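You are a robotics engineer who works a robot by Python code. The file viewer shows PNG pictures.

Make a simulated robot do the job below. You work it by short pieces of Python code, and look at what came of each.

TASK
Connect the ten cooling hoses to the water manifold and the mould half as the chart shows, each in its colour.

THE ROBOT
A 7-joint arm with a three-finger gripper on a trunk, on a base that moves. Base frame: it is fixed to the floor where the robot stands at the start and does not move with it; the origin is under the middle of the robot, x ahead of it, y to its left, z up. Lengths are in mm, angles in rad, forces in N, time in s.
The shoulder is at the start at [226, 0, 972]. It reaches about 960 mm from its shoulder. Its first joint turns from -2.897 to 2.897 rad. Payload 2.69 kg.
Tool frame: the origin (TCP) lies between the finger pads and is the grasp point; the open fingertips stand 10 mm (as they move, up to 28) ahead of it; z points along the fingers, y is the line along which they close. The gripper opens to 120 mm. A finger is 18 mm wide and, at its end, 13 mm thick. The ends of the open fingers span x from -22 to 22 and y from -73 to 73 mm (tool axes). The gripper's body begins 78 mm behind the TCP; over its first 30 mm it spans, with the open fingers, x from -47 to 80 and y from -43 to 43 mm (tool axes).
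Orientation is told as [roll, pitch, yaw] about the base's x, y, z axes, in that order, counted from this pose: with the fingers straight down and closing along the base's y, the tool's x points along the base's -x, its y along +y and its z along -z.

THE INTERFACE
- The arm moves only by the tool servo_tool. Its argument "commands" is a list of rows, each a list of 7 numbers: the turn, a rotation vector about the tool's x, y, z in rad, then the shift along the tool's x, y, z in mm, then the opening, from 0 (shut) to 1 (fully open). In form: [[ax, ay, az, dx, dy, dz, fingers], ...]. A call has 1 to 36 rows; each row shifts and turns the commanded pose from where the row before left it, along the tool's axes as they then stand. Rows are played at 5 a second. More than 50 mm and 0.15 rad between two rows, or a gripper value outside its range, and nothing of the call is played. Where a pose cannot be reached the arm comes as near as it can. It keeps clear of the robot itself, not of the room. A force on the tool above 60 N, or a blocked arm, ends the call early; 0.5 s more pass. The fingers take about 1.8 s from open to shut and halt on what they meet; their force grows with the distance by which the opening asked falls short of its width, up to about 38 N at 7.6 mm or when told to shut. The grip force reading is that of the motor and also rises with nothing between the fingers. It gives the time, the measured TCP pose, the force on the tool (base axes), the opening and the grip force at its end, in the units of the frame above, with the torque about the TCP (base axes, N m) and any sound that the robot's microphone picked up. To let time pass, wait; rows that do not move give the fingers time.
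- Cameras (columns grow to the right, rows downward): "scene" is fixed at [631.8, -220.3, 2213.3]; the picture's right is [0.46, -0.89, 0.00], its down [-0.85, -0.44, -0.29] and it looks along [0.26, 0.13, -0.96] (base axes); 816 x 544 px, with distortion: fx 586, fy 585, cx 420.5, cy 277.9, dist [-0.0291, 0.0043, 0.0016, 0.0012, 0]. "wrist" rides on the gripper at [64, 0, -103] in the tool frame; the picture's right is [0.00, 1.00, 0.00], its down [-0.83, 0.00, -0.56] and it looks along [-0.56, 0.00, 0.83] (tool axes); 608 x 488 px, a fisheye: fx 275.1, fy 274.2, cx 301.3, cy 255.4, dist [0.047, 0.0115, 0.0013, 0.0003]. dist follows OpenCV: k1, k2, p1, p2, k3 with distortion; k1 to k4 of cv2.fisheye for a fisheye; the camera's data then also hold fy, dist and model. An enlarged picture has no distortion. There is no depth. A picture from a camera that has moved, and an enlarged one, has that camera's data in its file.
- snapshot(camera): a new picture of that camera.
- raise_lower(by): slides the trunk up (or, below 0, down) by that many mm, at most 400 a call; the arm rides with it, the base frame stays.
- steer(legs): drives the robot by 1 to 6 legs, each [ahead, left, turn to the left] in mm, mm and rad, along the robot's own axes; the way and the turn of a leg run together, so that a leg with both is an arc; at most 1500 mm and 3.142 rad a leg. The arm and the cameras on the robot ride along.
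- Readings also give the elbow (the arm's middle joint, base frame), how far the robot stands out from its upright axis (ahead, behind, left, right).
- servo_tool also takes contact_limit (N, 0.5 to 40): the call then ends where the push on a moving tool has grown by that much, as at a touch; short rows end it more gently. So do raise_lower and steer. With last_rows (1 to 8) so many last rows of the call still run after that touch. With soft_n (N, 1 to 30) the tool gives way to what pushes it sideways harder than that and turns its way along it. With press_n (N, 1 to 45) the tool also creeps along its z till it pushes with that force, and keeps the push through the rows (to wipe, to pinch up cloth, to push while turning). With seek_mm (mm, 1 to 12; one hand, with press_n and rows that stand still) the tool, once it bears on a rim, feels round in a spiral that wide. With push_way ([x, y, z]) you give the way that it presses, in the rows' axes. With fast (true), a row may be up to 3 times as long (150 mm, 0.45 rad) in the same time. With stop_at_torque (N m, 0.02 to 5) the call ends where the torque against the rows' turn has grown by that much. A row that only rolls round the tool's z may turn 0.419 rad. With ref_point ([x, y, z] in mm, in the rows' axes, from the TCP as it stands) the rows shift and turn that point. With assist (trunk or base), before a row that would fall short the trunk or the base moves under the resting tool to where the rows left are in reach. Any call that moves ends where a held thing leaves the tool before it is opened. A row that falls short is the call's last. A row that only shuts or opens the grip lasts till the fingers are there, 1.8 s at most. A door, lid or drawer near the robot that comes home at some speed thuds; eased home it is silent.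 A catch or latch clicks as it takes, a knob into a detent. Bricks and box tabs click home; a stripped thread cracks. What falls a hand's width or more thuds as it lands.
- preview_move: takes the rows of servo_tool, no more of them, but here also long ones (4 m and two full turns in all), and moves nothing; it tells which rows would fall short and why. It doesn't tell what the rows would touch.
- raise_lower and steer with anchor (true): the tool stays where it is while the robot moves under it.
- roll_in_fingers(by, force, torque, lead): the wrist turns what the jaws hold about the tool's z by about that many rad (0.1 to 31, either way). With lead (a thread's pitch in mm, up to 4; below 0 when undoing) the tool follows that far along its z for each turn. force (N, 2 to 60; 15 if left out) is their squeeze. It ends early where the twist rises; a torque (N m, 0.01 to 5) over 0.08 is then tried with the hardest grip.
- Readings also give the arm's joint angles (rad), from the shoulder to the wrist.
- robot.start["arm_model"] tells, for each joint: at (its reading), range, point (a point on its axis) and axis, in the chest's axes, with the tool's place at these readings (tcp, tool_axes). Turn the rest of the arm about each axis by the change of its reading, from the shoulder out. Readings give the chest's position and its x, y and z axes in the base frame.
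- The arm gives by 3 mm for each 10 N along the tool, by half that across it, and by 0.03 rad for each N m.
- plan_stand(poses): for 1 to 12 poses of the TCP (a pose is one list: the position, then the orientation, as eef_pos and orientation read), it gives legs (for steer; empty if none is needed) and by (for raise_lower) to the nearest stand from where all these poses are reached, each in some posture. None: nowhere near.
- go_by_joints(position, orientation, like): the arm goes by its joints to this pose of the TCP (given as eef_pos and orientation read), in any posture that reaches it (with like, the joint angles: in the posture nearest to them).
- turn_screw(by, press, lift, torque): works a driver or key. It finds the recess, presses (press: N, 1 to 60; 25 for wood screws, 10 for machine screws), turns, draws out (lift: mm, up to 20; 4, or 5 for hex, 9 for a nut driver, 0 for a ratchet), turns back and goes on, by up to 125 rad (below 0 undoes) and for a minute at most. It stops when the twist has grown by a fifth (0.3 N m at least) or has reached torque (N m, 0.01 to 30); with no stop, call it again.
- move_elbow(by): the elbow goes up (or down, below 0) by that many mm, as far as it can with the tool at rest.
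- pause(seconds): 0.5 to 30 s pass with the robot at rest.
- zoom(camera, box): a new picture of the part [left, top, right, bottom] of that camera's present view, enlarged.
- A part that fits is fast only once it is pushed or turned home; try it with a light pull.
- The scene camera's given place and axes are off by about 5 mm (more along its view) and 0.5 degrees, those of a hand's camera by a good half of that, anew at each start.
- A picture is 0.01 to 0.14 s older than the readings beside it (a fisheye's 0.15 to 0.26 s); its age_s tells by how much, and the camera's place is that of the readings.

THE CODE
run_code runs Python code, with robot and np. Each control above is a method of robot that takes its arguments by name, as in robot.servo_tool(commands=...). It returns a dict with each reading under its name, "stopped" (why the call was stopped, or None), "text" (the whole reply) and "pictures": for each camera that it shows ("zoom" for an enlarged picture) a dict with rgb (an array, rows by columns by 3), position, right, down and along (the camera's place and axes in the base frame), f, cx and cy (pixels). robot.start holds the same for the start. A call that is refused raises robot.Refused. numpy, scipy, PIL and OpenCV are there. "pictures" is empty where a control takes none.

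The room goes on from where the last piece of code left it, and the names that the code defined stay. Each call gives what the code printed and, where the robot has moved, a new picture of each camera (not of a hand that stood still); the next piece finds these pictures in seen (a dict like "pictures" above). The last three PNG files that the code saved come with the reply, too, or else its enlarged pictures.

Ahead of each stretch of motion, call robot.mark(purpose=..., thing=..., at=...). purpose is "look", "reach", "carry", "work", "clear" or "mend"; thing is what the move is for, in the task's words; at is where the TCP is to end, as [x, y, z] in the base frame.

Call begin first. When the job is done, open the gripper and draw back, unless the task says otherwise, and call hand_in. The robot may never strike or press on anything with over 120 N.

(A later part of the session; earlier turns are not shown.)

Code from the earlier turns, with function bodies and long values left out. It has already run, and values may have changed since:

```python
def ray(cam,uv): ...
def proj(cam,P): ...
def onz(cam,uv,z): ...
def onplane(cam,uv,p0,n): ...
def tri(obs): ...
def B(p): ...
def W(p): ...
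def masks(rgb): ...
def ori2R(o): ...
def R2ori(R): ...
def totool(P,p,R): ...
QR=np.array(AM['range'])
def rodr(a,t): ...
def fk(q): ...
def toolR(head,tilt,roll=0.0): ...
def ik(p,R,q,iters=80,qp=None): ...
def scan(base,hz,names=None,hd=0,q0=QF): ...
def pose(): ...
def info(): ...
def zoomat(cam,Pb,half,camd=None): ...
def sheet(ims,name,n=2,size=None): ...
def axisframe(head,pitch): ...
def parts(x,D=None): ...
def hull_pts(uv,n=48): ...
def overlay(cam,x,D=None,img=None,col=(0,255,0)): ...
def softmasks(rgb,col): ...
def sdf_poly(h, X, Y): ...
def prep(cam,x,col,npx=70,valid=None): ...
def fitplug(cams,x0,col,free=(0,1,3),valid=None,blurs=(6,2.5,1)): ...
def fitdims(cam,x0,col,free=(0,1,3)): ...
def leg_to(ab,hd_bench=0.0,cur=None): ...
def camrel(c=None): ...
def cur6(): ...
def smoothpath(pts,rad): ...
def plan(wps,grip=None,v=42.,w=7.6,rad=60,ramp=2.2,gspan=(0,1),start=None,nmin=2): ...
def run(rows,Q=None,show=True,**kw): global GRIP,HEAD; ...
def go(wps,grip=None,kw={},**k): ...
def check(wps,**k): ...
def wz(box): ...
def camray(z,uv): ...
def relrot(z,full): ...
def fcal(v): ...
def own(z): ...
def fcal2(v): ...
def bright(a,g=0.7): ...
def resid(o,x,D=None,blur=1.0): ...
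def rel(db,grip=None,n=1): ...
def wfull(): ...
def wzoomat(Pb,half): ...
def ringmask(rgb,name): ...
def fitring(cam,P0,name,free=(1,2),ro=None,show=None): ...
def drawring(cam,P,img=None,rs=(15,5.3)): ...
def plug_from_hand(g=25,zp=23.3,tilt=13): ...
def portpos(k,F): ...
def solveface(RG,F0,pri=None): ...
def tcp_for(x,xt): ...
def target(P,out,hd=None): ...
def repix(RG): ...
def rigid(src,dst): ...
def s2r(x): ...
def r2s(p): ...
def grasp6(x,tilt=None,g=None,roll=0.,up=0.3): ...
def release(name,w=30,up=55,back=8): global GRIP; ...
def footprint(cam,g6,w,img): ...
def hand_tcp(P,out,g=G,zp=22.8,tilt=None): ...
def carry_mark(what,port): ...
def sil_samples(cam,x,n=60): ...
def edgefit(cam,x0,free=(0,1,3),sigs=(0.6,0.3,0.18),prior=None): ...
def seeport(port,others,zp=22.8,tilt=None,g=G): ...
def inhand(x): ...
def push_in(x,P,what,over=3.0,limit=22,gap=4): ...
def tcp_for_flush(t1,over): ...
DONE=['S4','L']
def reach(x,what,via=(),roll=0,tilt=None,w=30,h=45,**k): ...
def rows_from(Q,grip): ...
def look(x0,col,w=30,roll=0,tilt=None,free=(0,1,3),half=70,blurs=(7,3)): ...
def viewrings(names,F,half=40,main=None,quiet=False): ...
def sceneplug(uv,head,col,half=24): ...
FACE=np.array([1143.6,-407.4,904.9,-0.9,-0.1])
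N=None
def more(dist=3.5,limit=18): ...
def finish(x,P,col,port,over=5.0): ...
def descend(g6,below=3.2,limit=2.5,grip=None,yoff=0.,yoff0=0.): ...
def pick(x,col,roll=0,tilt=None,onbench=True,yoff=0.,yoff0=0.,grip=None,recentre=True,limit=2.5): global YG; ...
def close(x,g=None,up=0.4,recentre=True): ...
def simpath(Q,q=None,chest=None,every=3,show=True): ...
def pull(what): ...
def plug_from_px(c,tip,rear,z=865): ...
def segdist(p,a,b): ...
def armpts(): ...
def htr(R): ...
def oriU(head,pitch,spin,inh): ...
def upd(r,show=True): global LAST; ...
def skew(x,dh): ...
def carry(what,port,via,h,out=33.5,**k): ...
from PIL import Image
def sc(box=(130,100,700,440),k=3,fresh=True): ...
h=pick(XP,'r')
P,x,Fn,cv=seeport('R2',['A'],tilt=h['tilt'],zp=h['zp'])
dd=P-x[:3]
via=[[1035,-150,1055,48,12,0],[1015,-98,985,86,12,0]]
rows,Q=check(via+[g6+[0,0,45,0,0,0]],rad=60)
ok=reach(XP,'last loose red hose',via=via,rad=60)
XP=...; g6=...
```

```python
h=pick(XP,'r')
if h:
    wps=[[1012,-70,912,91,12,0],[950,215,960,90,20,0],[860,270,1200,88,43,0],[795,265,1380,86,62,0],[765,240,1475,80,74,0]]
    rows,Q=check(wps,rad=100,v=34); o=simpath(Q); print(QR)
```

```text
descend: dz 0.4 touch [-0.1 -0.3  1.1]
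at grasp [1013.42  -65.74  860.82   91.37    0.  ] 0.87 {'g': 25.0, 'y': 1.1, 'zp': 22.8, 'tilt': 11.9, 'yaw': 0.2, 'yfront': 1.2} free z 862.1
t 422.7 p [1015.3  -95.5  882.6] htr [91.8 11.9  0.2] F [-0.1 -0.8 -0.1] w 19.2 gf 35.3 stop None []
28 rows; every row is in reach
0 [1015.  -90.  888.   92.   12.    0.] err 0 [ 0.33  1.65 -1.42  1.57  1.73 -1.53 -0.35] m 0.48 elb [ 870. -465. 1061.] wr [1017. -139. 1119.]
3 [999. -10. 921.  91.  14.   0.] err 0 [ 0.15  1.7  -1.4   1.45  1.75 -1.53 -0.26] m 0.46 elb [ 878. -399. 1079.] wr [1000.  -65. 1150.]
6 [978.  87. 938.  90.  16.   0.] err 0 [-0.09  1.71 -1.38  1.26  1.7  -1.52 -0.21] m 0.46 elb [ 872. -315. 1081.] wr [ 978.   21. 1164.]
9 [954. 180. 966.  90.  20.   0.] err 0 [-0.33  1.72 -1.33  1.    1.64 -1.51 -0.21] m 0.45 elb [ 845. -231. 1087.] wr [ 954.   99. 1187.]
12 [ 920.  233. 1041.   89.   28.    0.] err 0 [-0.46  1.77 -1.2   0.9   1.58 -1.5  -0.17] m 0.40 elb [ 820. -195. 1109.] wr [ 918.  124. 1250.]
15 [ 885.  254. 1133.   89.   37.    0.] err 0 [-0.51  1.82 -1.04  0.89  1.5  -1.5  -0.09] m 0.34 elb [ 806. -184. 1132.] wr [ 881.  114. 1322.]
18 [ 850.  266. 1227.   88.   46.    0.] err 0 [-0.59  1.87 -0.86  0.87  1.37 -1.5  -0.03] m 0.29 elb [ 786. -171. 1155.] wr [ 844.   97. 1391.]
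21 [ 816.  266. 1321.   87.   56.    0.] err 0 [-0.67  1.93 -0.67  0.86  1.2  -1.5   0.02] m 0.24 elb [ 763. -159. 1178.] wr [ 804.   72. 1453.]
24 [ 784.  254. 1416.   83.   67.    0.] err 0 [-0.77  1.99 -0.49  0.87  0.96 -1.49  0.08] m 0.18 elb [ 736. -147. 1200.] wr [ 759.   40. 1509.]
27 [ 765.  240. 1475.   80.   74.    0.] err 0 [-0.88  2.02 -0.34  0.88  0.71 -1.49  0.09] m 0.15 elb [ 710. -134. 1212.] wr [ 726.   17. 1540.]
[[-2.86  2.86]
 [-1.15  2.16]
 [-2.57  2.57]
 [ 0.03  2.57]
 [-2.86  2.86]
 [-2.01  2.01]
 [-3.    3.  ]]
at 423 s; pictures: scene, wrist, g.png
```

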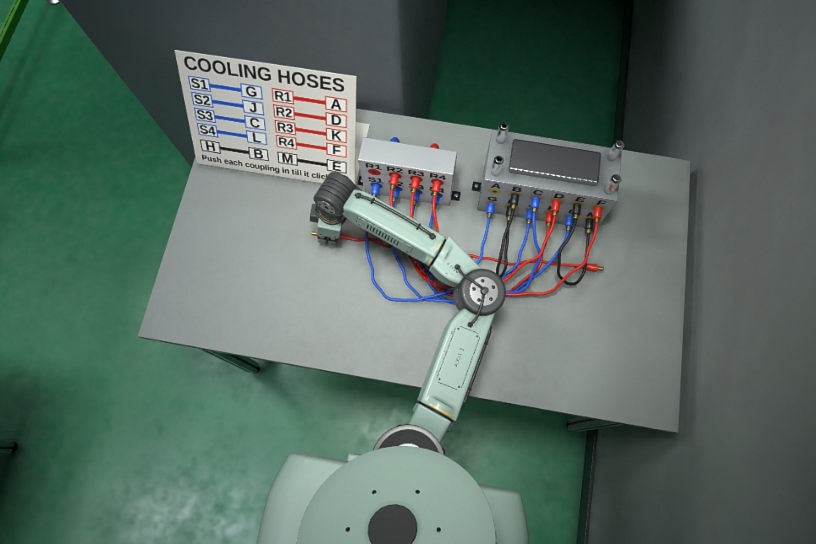

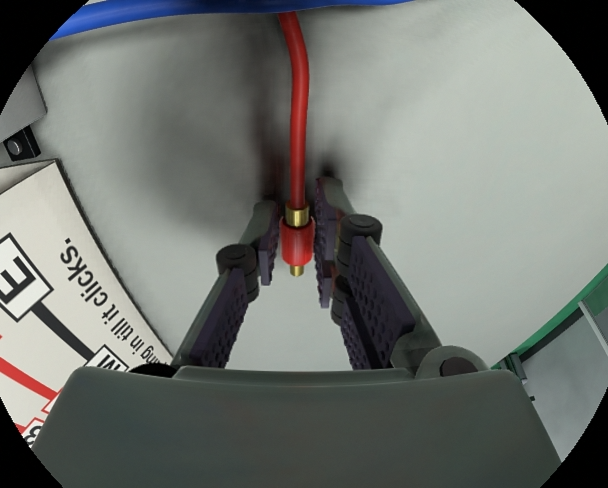

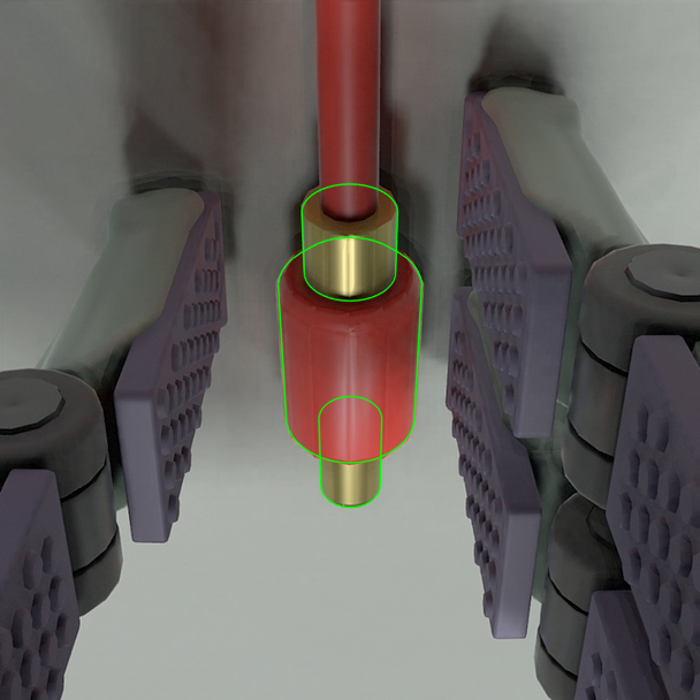

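```python
carry_mark('red hose','A')
rows,Q=check([[1012,-70,912,91,12,0],[950,215,960,90,20,0],[900,248,1090,89,33,0]],rad=100,v=32); r=run(rows,Q); info(); c=sc()
```

```text
17 rows; every row is in reach
t 426.6 p [ 901.6  247.5 1090.5] htr [88.8 33.2  0. ] F [ 0.3 -0.8 -0.1] w 19.2 gf 37.8 stop None []
q [-0.456, 1.864, -1.267, 0.904, 1.7, -1.412, -0.126] elbow [ 812. -202. 1138.] trunk [-603.0, 10.0] base [398.7, -273.3, 0.301] chest [ 420. -381. 1027.]
at 427 s; pictures: scene, wrist, s.png
```

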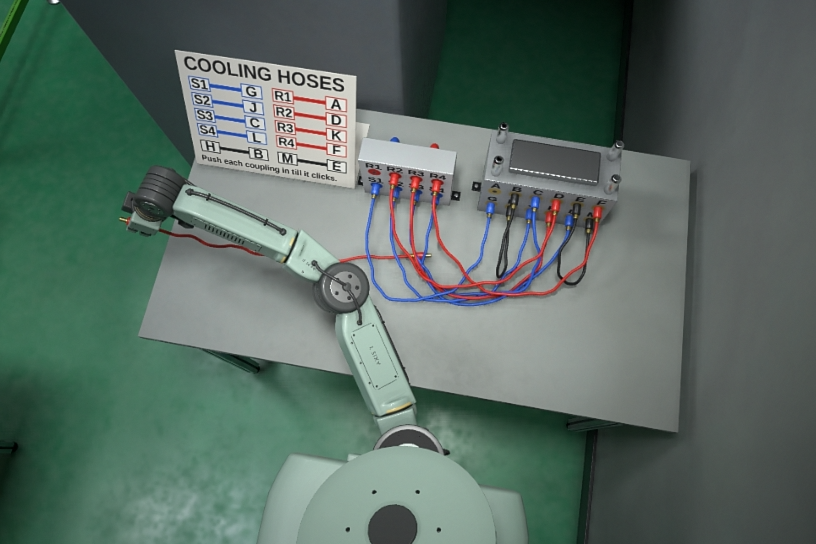

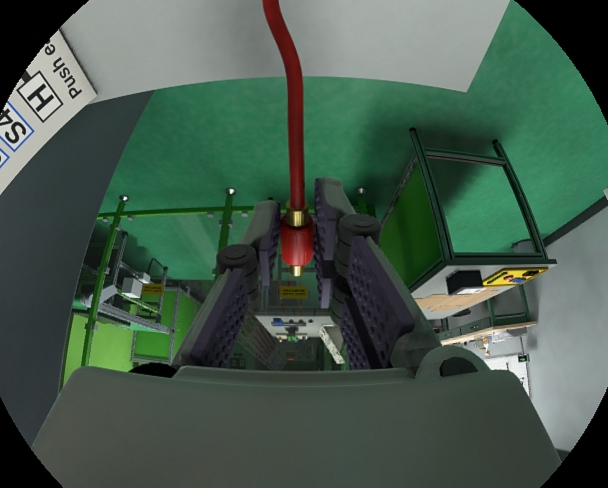

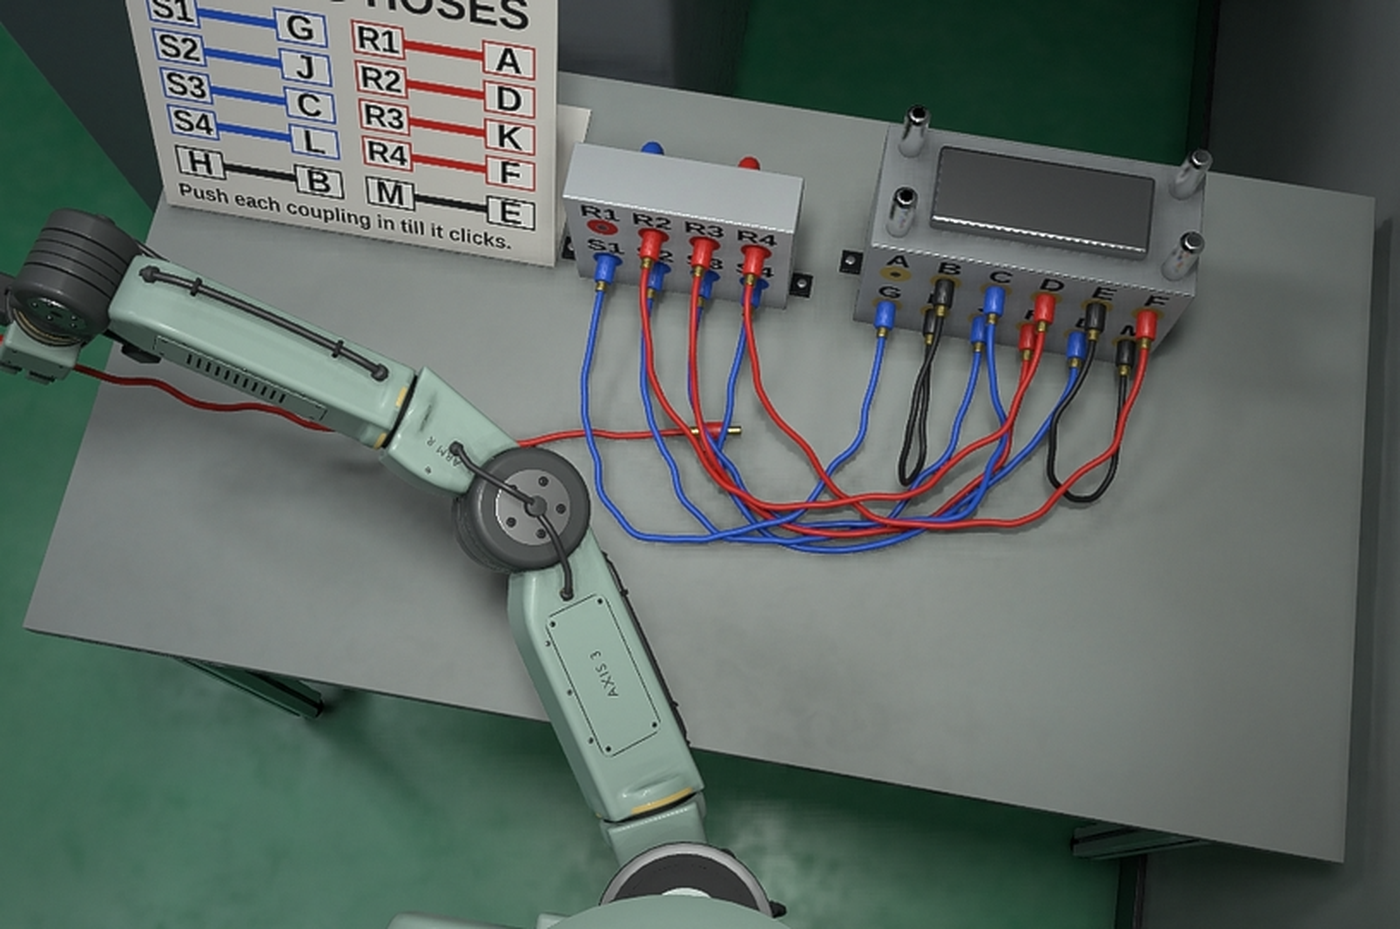

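```python
rows,Q=check([[855,268,1215,88,45,0],[795,262,1380,86,62,0],[765,238,1480,80,75,0]],rad=100,v=36)
if 'every' in robot.preview_move(commands=rows)['text']:
    r=run(rows,Q); info(); c=sc()
t=hand_tcp(portpos('A',FACE),33.5,tilt=h['tilt'],zp=h['zp'])
via=[[795,-40,1420,55,68,0],[835,-330,1270,22,46,0],[915,-480,1130,-0.9,21,0],[1015,t[1],1030,-0.9,12,0]]
rows,Q=check(via+[t],rad=120,v=42); o=simpath(Q)
```

```text
14 rows; every row is in reach
t 429.9 p [ 765.2  239.  1481.8] htr [79.9 75.1  0.2] F [-0.8  0.2 -0.4] w 19.2 gf 37.4 stop None []
q [-0.714, 2.101, -0.613, 0.876, 1.052, -1.344, 0.202] elbow [ 731. -171. 1230.] trunk [-603.0, 10.0] base [398.7, -273.2, 0.301] chest [ 421. -381. 1026.]
27 rows; every row is in reach
0 [ 766.  230. 1480.   79.   75.    0.] err 0 [-0.76  2.05 -0.49  0.92  0.9  -1.43  0.19] m 0.11 elb [ 731. -159. 1220.] wr [ 723.    7. 1541.]
3 [ 778.  121. 1456.   69.   72.    0.] err 0 [-0.55  1.97 -0.43  1.34  0.9  -1.71  0.42] m 0.19 elb [ 786. -203. 1196.] wr [ 699.  -89. 1528.]
6 [ 791.    0. 1425.   58.   68.    0.] err 0 [-0.07  2.06 -0.48  1.62  1.26 -1.75  0.72] m 0.11 elb [ 823. -344. 1222.] wr [ 676. -186. 1512.]
9 [ 805. -115. 1380.   46.   62.    0.] err 0 [ 0.41  2.1  -0.42  1.82  1.58 -1.74  0.87] m 0.06 elb [ 797. -485. 1236.] wr [ 662. -266. 1490.]
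12 [ 821. -226. 1324.   34.   54.    0.] err 0 [ 0.86  2.07 -0.37  1.95  1.85 -1.71  0.9 ] m 0.09 elb [ 726. -600. 1228.] wr [ 663. -332. 1463.]
15 [ 844. -331. 1260.   21.   44.    0.] err 0 [ 1.22  2.01 -0.44  2.03  2.   -1.7   0.84] m 0.16 elb [ 643. -670. 1207.] wr [ 692. -389. 1430.]
18 [ 884. -421. 1184.    8.   31.    0.] err 0 [ 1.39  1.96 -0.66  2.03  2.01 -1.72  0.79] m 0.20 elb [ 602. -694. 1190.] wr [ 765. -438. 1386.]
21 [ 950. -477. 1096.   -1.   18.    0.] err 0 [ 1.32  1.93 -0.99  1.92  1.91 -1.72  0.77] m 0.24 elb [ 631. -694. 1170.] wr [ 877. -476. 1319.]
24 [1046. -476. 1015.   -1.   12.    0.] err 0 [ 1.09  1.86 -1.26  1.69  1.77 -1.67  0.68] m 0.30 elb [ 709. -668. 1141.] wr [ 996. -475. 1245.]
26 [1079. -476.  997.   -1.   12.    0.] err 0 [ 1.01  1.84 -1.31  1.58  1.73 -1.65  0.64] m 0.32 elb [ 732. -655. 1131.] wr [1030. -475. 1228.]
at 430 s; pictures: scene, wrist, s.png
```

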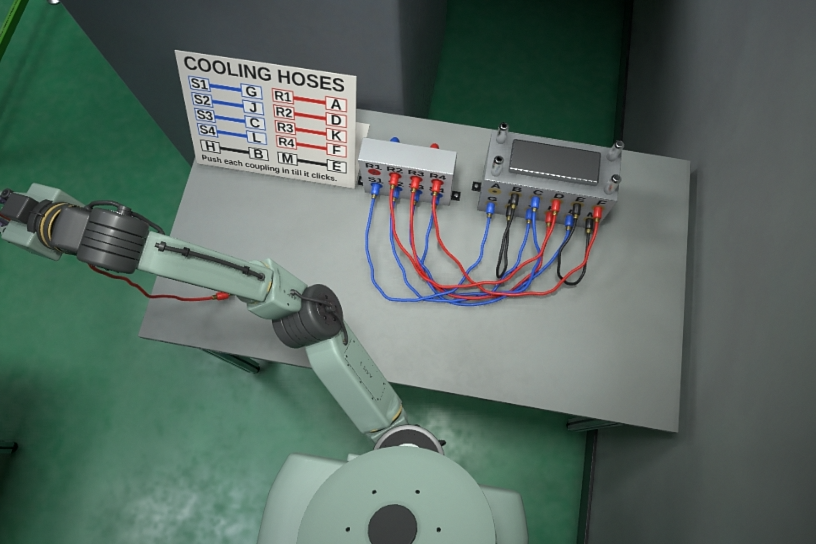

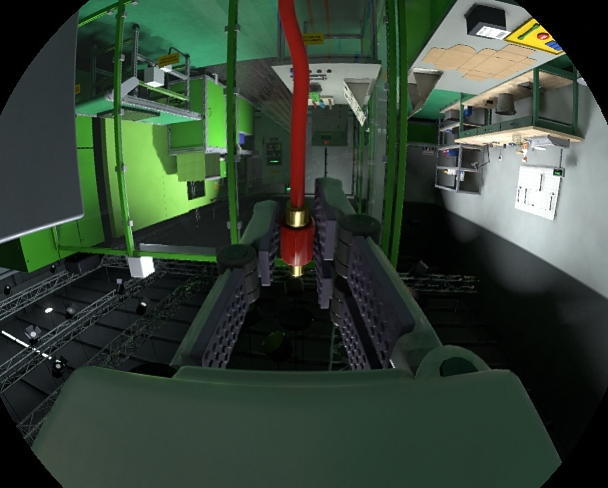

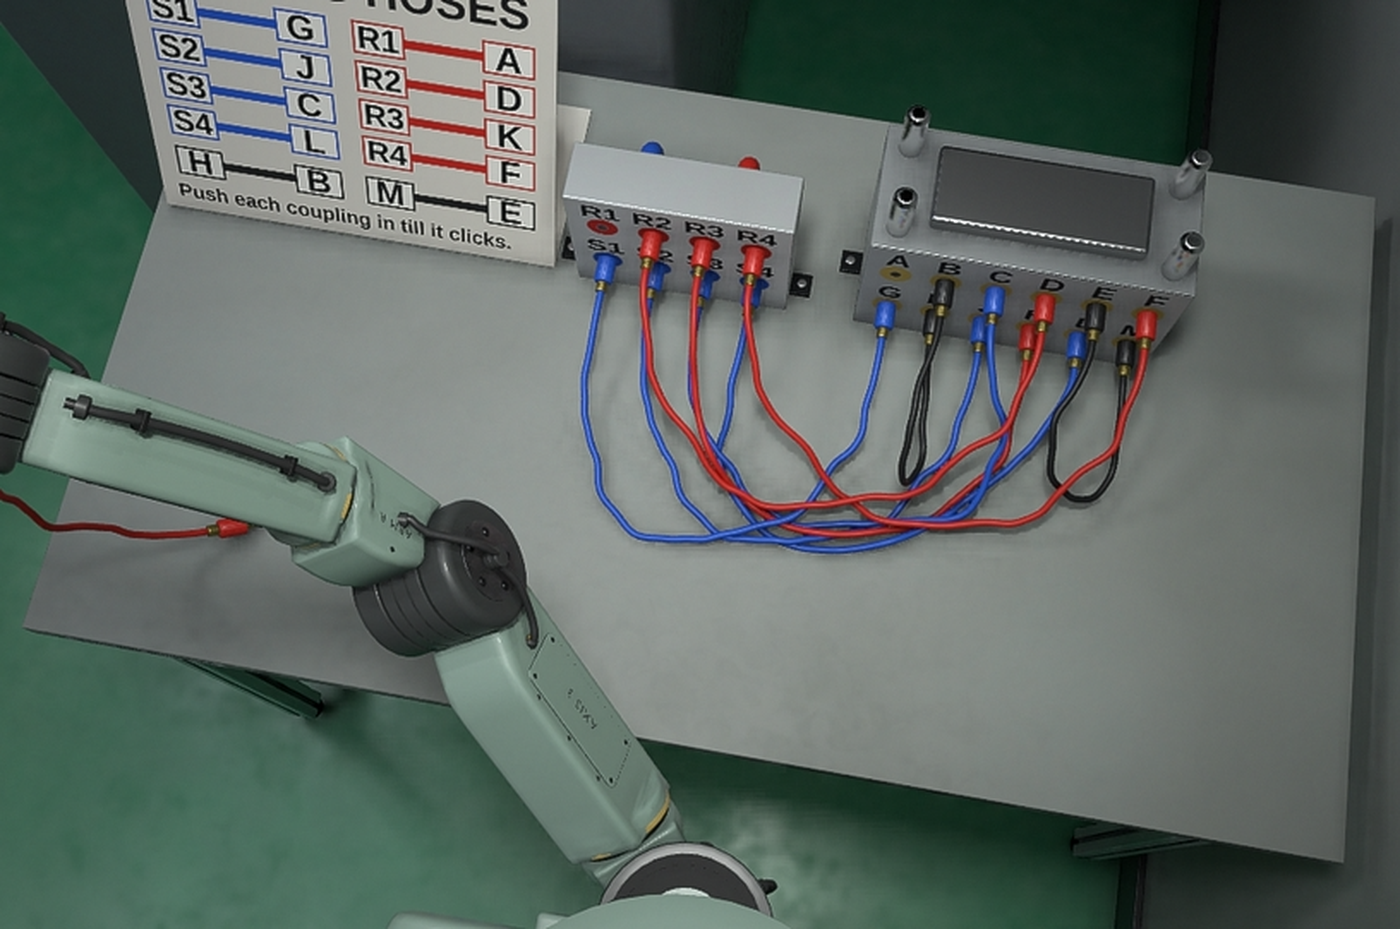

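```python
via=[[802,-40,1412,55,68,0],[843,-330,1262,22,46,0],[915,-482,1130,-0.9,21,0],[1015,t[1],1030,-0.9,12,0]]
ok=carry('red hose','A',via,h,rad=120,v=42); info()
if ok: P,x,Fn,cv=seeport('A',['R1'],tilt=h['tilt'],zp=h['zp'])
c=sc()
```

```text
t 436.2 p [1081.3 -477.8  999.2] htr [-0.9 12.3 -0.4] F [ 0.3 -0.2 -1.3] w 19.2 gf 38.1 stop None []
q [0.998, 1.808, -1.278, 1.576, 1.682, -1.688, 0.635] elbow [ 734. -653. 1120.] trunk [-603.0, 10.0] base [398.7, -273.3, 0.301] chest [ 421. -381. 1026.]
 A(r14.89 n81) R1(r14.26 n94)
face [1145.   -407.42  905.64   -0.95   -0.08] res 0.12
plug [1111.32 -478.77  977.11   -1.46    0.42] 0.66 {'g': 25.1, 'y': -0.1, 'zp': 22.8, 'tilt': 11.9, 'yaw': -0.6, 'yfront': -0.4}
free [1110.64 -478.73  977.85   -1.51    0.97] 0.67 {'g': 24.6, 'y': -0.1, 'zp': 22.3, 'tilt': 11.4, 'yaw': -0.6, 'yfront': -0.3}
port [1143.86 -476.61  975.73] port-plug [32.55  2.16 -1.38]
at 436 s; pictures: scene, wrist, c.png, s.png
```

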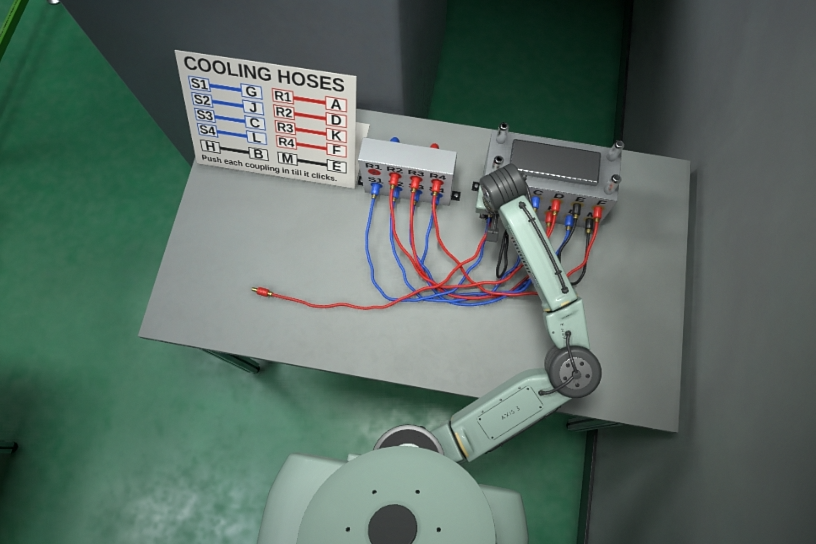

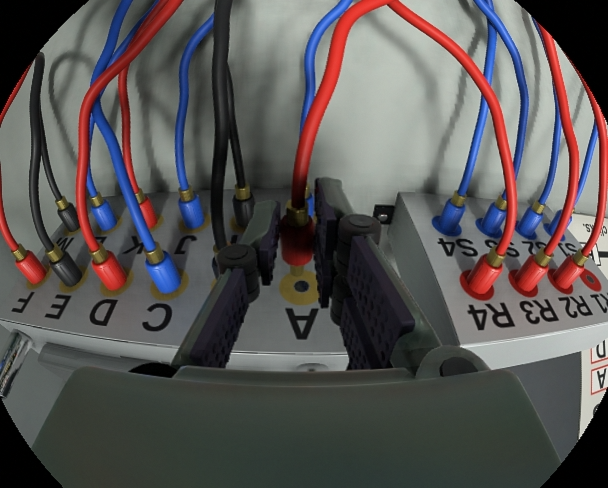

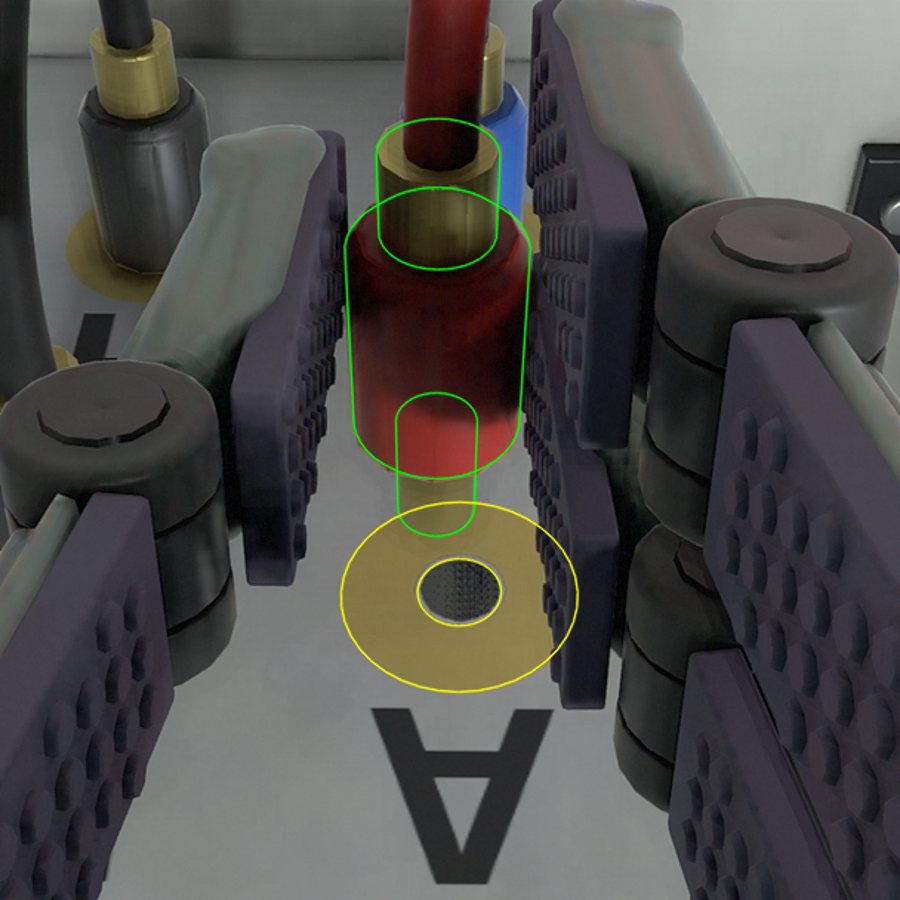

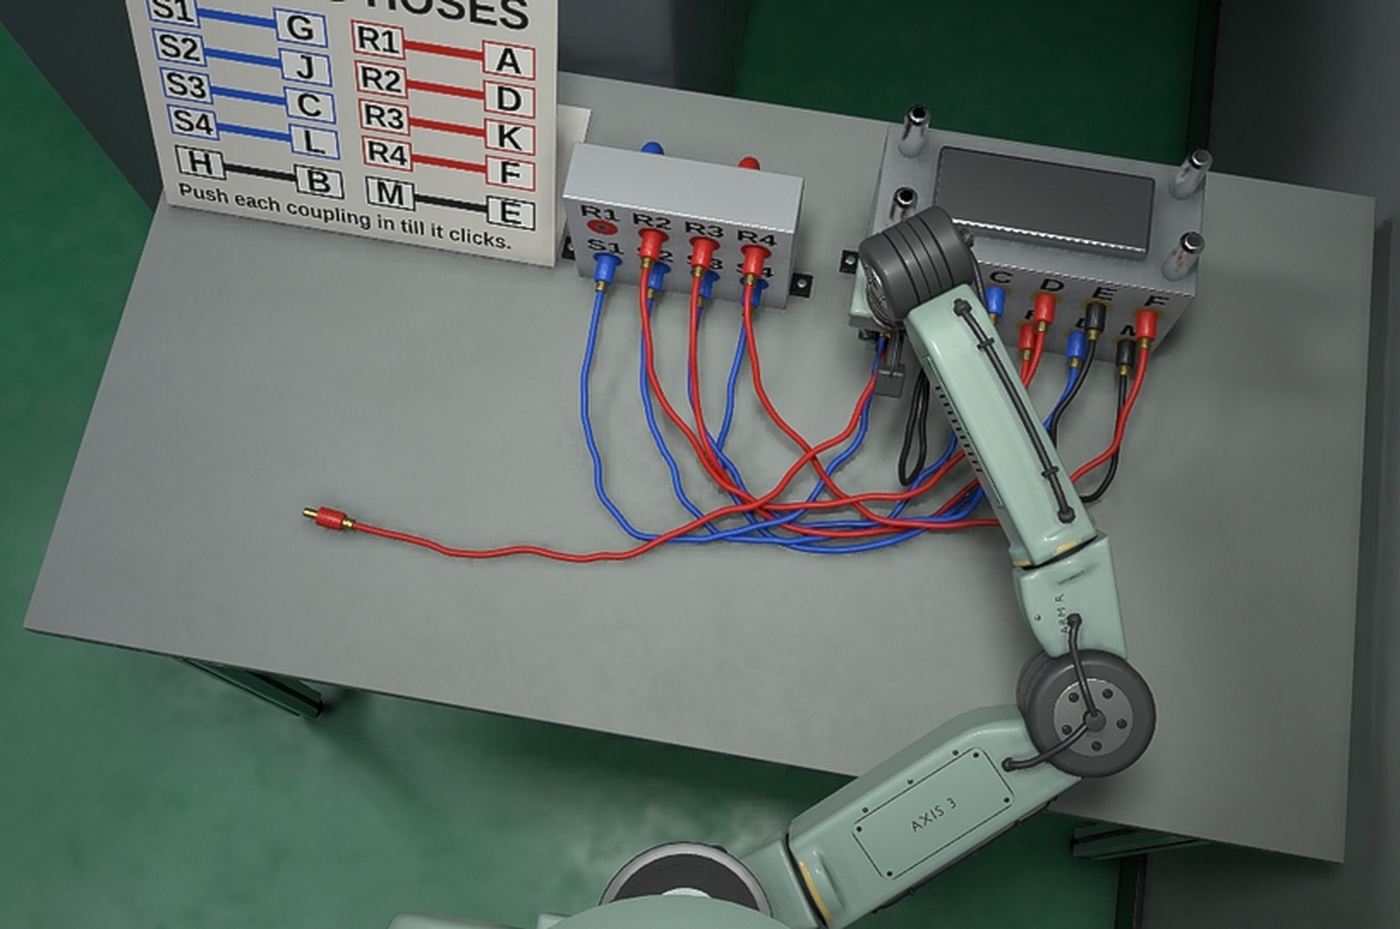

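```python
P,x,Fn,cv=seeport('A',['R1'],tilt=h['tilt'],zp=h['zp'])
dd=P-x[:3]
if 30<dd[0]<39 and abs(dd[1])<4 and abs(dd[2])<4:
    ok=finish(x,P,'r','A'); print(ok,DONE)
seen['scene']=robot.snapshot(camera='scene')['pictures']['scene']
SS=zoomat('scene',B(onz(seen['scene'],(268,293),865)),40,camd=seen['scene']); Image.fromarray(SS['rgb']).save('s.png')
```

```text
A(r14.89 n81) R1(r14.26 n92)
face [1145.   -407.42  905.64   -0.95   -0.08] res 0.12
plug [1111.32 -478.77  977.11   -1.45    0.42] 0.65 {'g': 25.1, 'y': -0.1, 'zp': 22.8, 'tilt': 11.9, 'yaw': -0.6, 'yfront': -0.4}
free [1110.68 -478.73  977.82   -1.52    1.08] 0.66 {'g': 24.6, 'y': -0.1, 'zp': 22.4, 'tilt': 11.2, 'yaw': -0.7, 'yfront': -0.3}
port [1143.85 -476.61  975.73] port-plug [32.53  2.16 -1.38]
t 438.9 p [1113.7 -475.7  998.1] htr [-0.3 10.8 -0.1] F [-17.9  -1.   -1.2] w 19.2 gf 37.1 stop None ['heard: snap']
short of flush by [ 0.4 -0.2 -0.1] torque [-0.03  0.36  0.03]
pull 10.5 mm: force 9.9 N, moved -1.5 mm HOLDS None []
True ['S4', 'L', 'J', 'S2', 'S3', 'K', 'R3', 'M', 'E', 'S1', 'G', 'H', 'B', 'C', 'F', 'R4', 'D', 'R2', 'A']
at 440 s; pictures: scene, wrist, c.png, in.png, s.png
```

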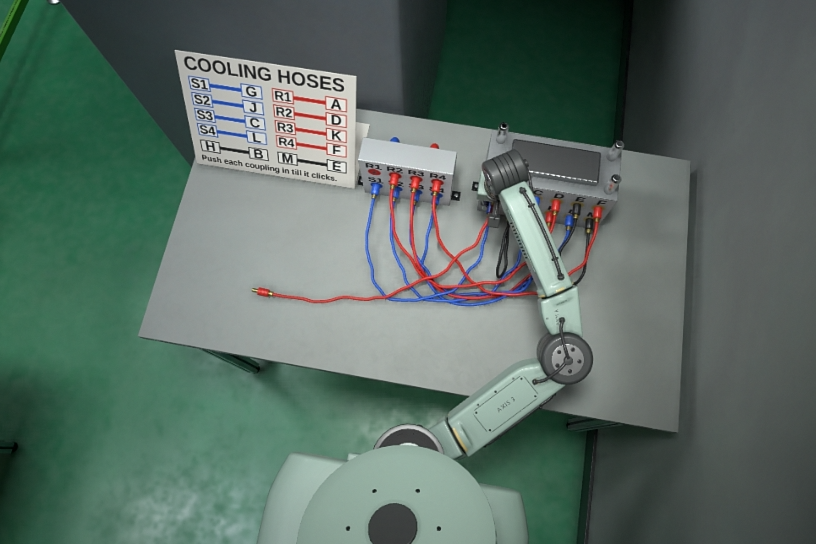

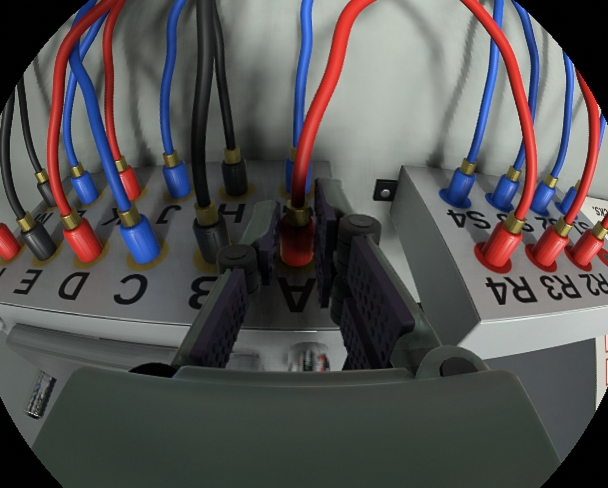

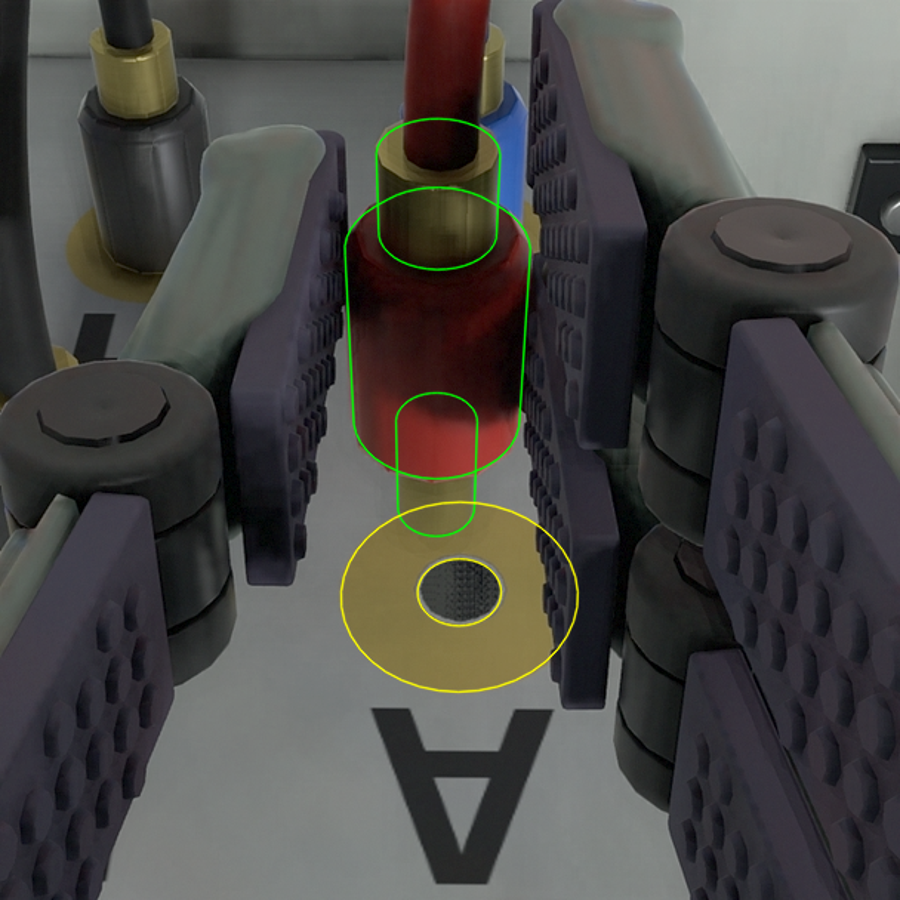

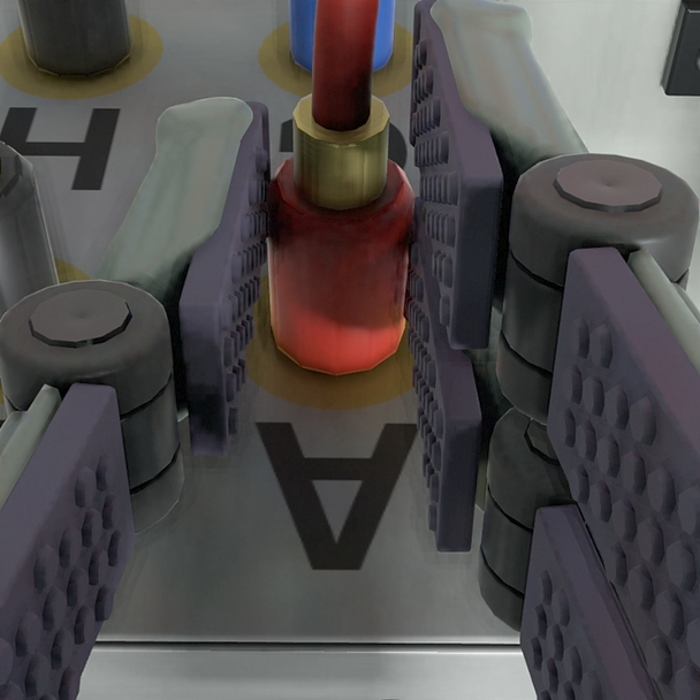

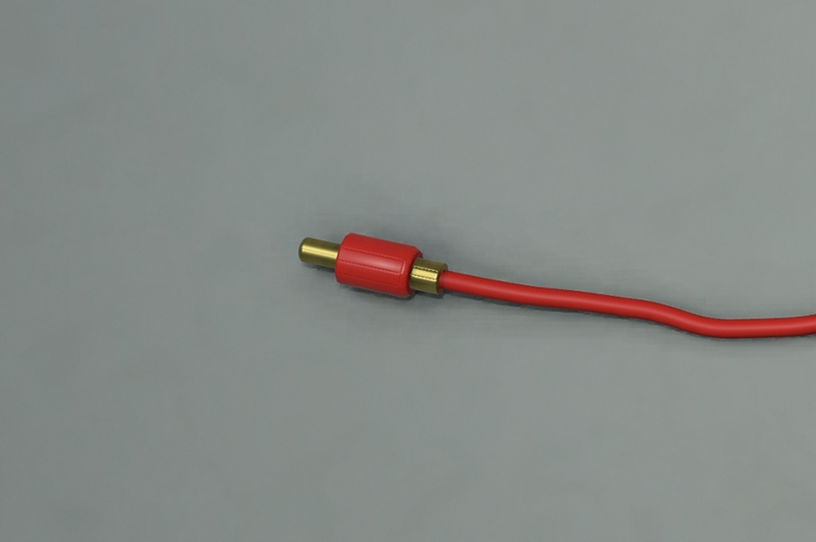

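```python
XP=sceneplug((264,292),86,'r')
release('red coupling in A',back=15,up=55)
ok=reach(XP,'free end of the red hose from A',via=[[1020,-400,1080,13,12,0],[875,-90,1005,72,12,0]],rad=90)
if ok: XP,g6,c=look(XP,'r')
```

```text
scene plug [839.11  46.78 865.    87.23   0.  ] 0.92 -> robot [849.61  44.23 860.4   86.21   0.  ]
t 442.6 p [1094.6 -475.4 1052.8] htr [-0.5 11.9 -0.1] F [0.3 0.5 0.1] w 29.4 gf 0.1 stop None []
t 446.4 p [845.2  12.6 928. ] htr [86.2 11.9  0.5] F [0.2 0.2 0.2] w 29.4 gf 0.1 stop None []
q [0.122, 1.758, -1.367, 1.841, 1.765, -1.511, 0.244] elbow [ 874. -389. 1102.] trunk [-603.0, 10.0] base [398.7, -273.3, 0.301] chest [ 420. -380. 1026.]
plug [847.6   43.05 860.4   86.43   0.  ] 0.81 | all free [847.71  44.76 858.37  86.4    1.62] 0.79 | vs guess [-2.01 -1.18  0.    0.22  0.  ]
at 446 s; pictures: scene, wrist, s.png, c.png
```

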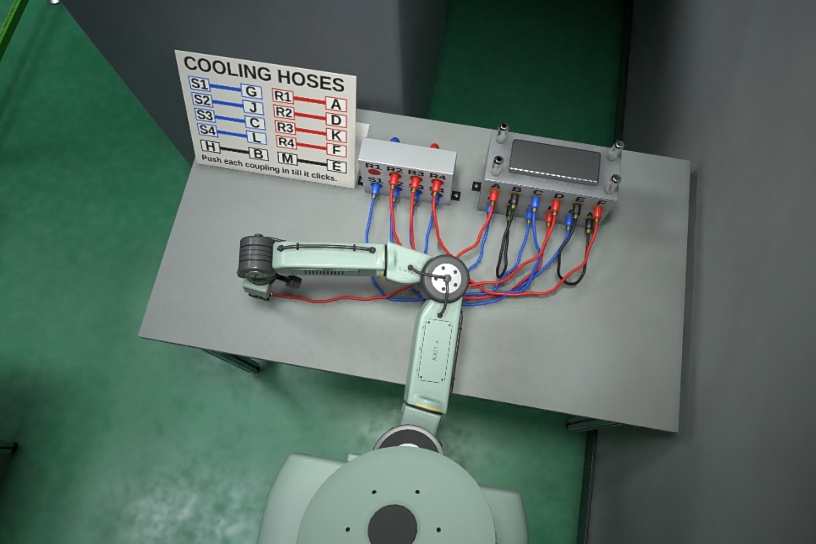

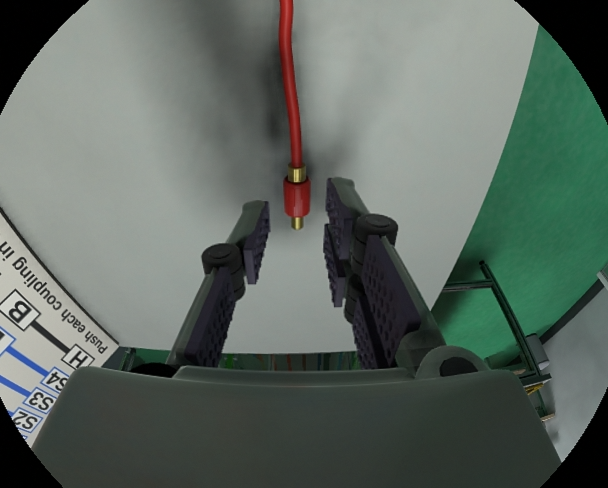

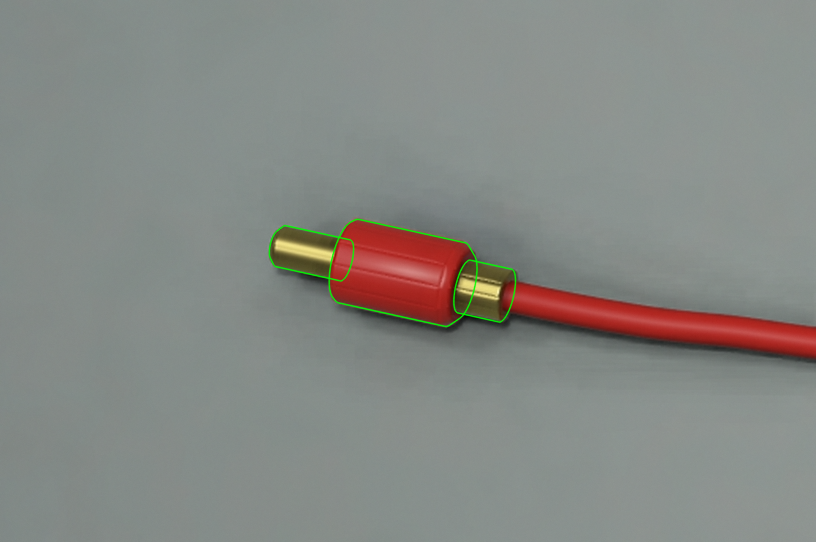

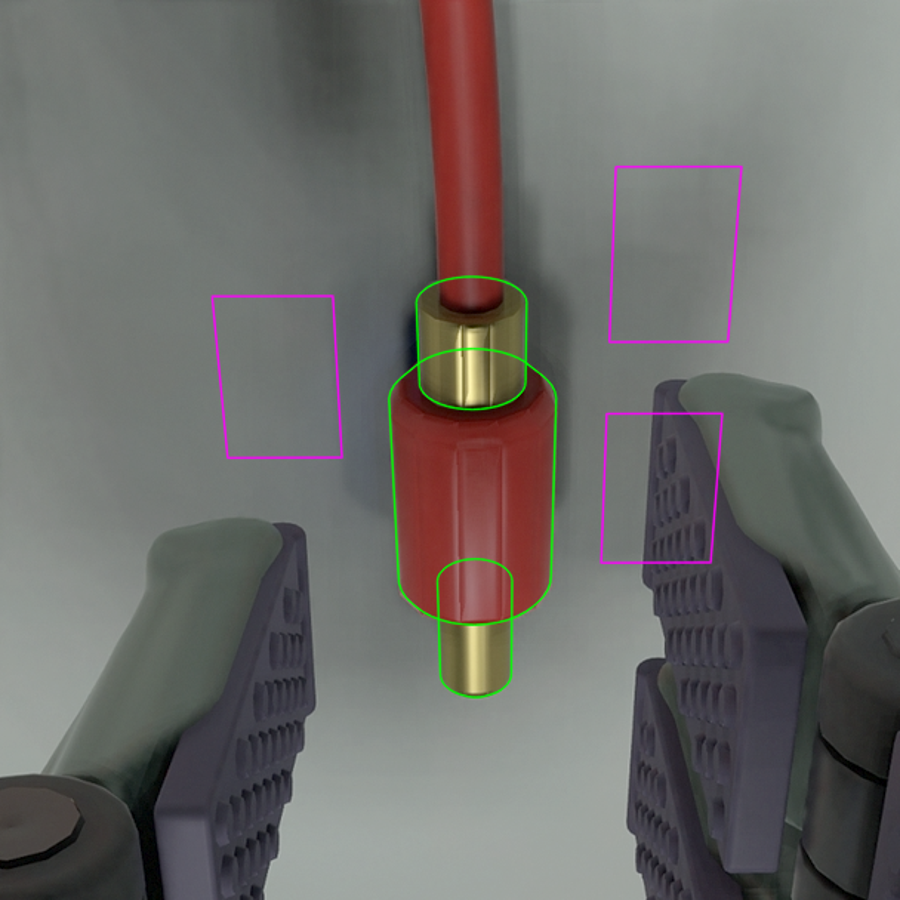

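```python
h=pick(XP,'r')
if h:
    ok=carry('red hose from A','R1',[[848,-25,955,80,N,0],[915,-175,1030,34,N,0],[1020,N,1022,N,N,0]],h,rad=80); info()
    if ok: P,x,Fn,cv=seeport('R1',[],tilt=h['tilt'],zp=h['zp'])
```

```text
descend: dz -0.7 touch [-0.3 -0.9  1. ]
at grasp [847.    44.17 859.72  86.21   0.  ] 0.81 {'g': 26.7, 'y': -0.1, 'zp': 22.8, 'tilt': 12.2, 'yaw': -0.5, 'yfront': -0.4} free z 859.7
t 450.6 p [846.   14.7 881.8] htr [86.7 12.2 -0.2] F [-0.4  0.   0.6] w 19.1 gf 33.0 stop None []
t 454.2 p [1083.2 -191.8  998.1] htr [-1.  12.3 -0.2] F [ 0.7  0.6 -0.3] w 18.8 gf 37.9 stop None []
q [0.419, 1.899, -1.401, 1.463, 1.691, -1.672, 1.087] elbow [ 844. -490. 1150.] trunk [-605.0, 8.0] base [398.7, -273.3, 0.301] chest [ 420. -380. 1025.]
 R1(r14.79 n91)
face [1144.37 -406.8   905.92   -0.91   -0.09] res 0.11
plug [1112.31 -192.78  975.85   -1.7     0.06] 0.70 {'g': 24.3, 'y': -0.1, 'zp': 22.8, 'tilt': 12.2, 'yaw': -0.7, 'yfront': -0.4}
free [1111.66 -192.74  976.45   -1.71    0.04] 0.71 {'g': 23.7, 'y': -0.1, 'zp': 22.2, 'tilt': 12.2, 'yaw': -0.7, 'yfront': -0.4}
port [1147.79 -191.83  975.57] port-plug [35.48  0.95 -0.28]
at 454 s; pictures: scene, wrist, g.png, c.png
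```

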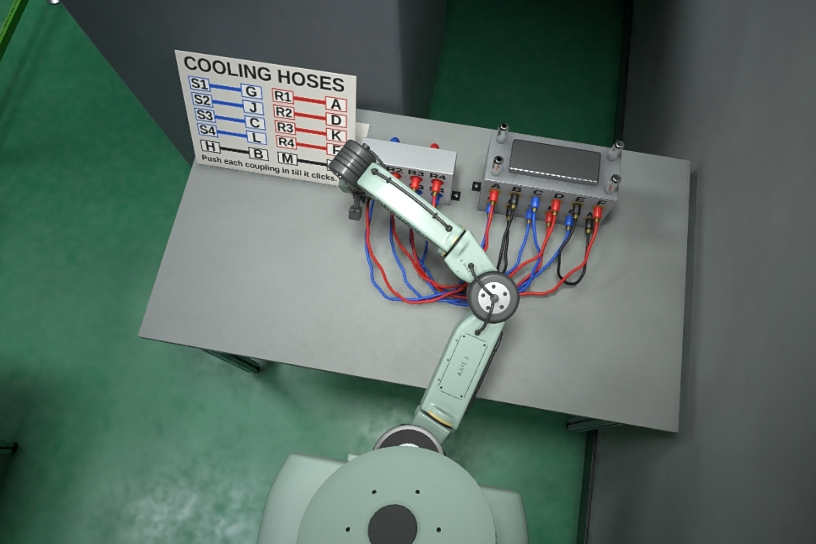

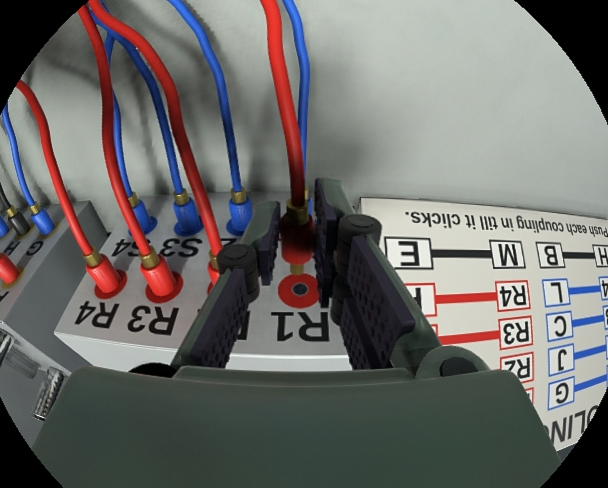

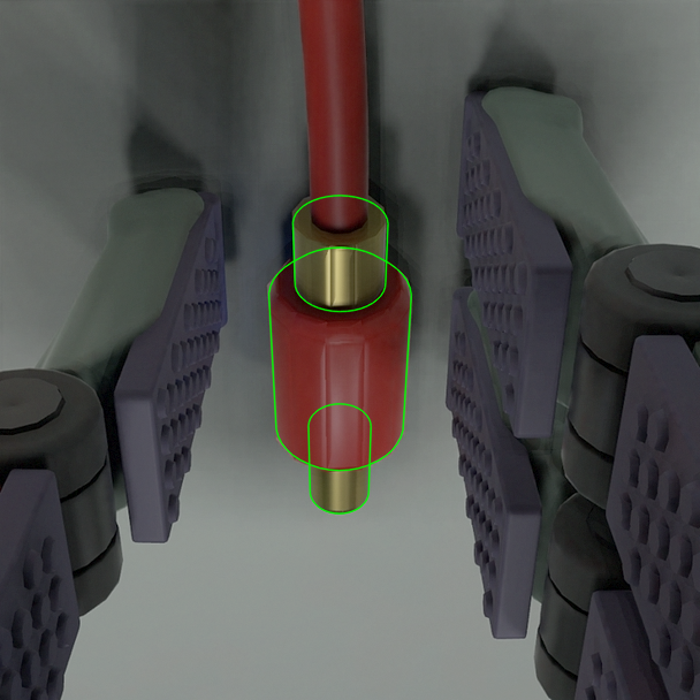

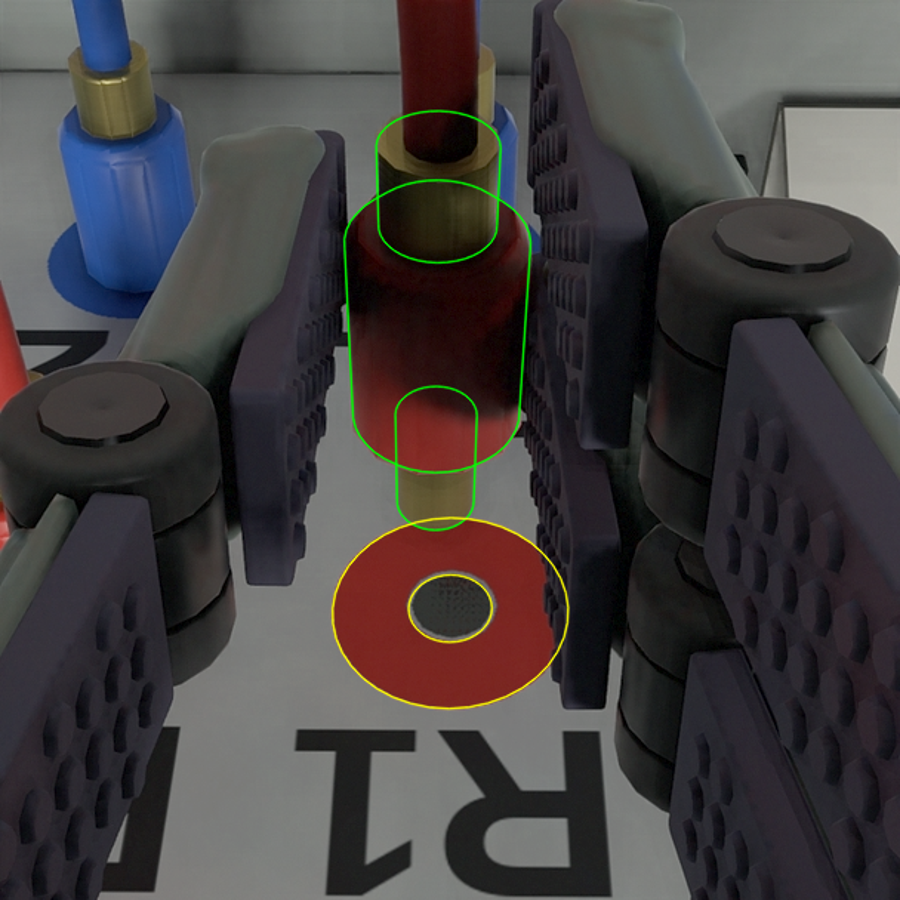

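```python
P,x,Fn,cv=seeport('R1',[],tilt=h['tilt'],zp=h['zp'])
dd=P-x[:3]
if 30<dd[0]<39 and abs(dd[1])<4 and abs(dd[2])<4:
    ok=finish(x,P,'r','R1',over=4.0); print(ok,DONE,len(DONE))
```

```text
R1(r14.79 n91)
face [1144.37 -406.81  905.92   -0.91   -0.09] res 0.11
plug [1112.31 -192.78  975.85   -1.69    0.06] 0.71 {'g': 24.3, 'y': -0.1, 'zp': 22.8, 'tilt': 12.2, 'yaw': -0.7, 'yfront': -0.4}
free [1111.63 -192.74  976.47   -1.69    0.09] 0.71 {'g': 23.7, 'y': -0.1, 'zp': 22.2, 'tilt': 12.2, 'yaw': -0.7, 'yfront': -0.4}
port [1147.79 -191.84  975.57] port-plug [35.48  0.94 -0.28]
t 457.2 p [1117.1 -190.   999.2] htr [-0.2 11.4 -0.4] F [-16.9  -5.4  -1.6] w 19.2 gf 37.5 stop None ['heard: snap']
short of flush by [ 1.6 -1.2 -1.3] torque [-0.14  0.38 -0.14]
pull 10.4 mm: force 9.2 N, moved 0.3 mm HOLDS None []
True ['S4', 'L', 'J', 'S2', 'S3', 'K', 'R3', 'M', 'E', 'S1', 'G', 'H', 'B', 'C', 'F', 'R4', 'D', 'R2', 'A', 'R1'] 20
at 458 s; pictures: scene, wrist, c.png, in.png
```

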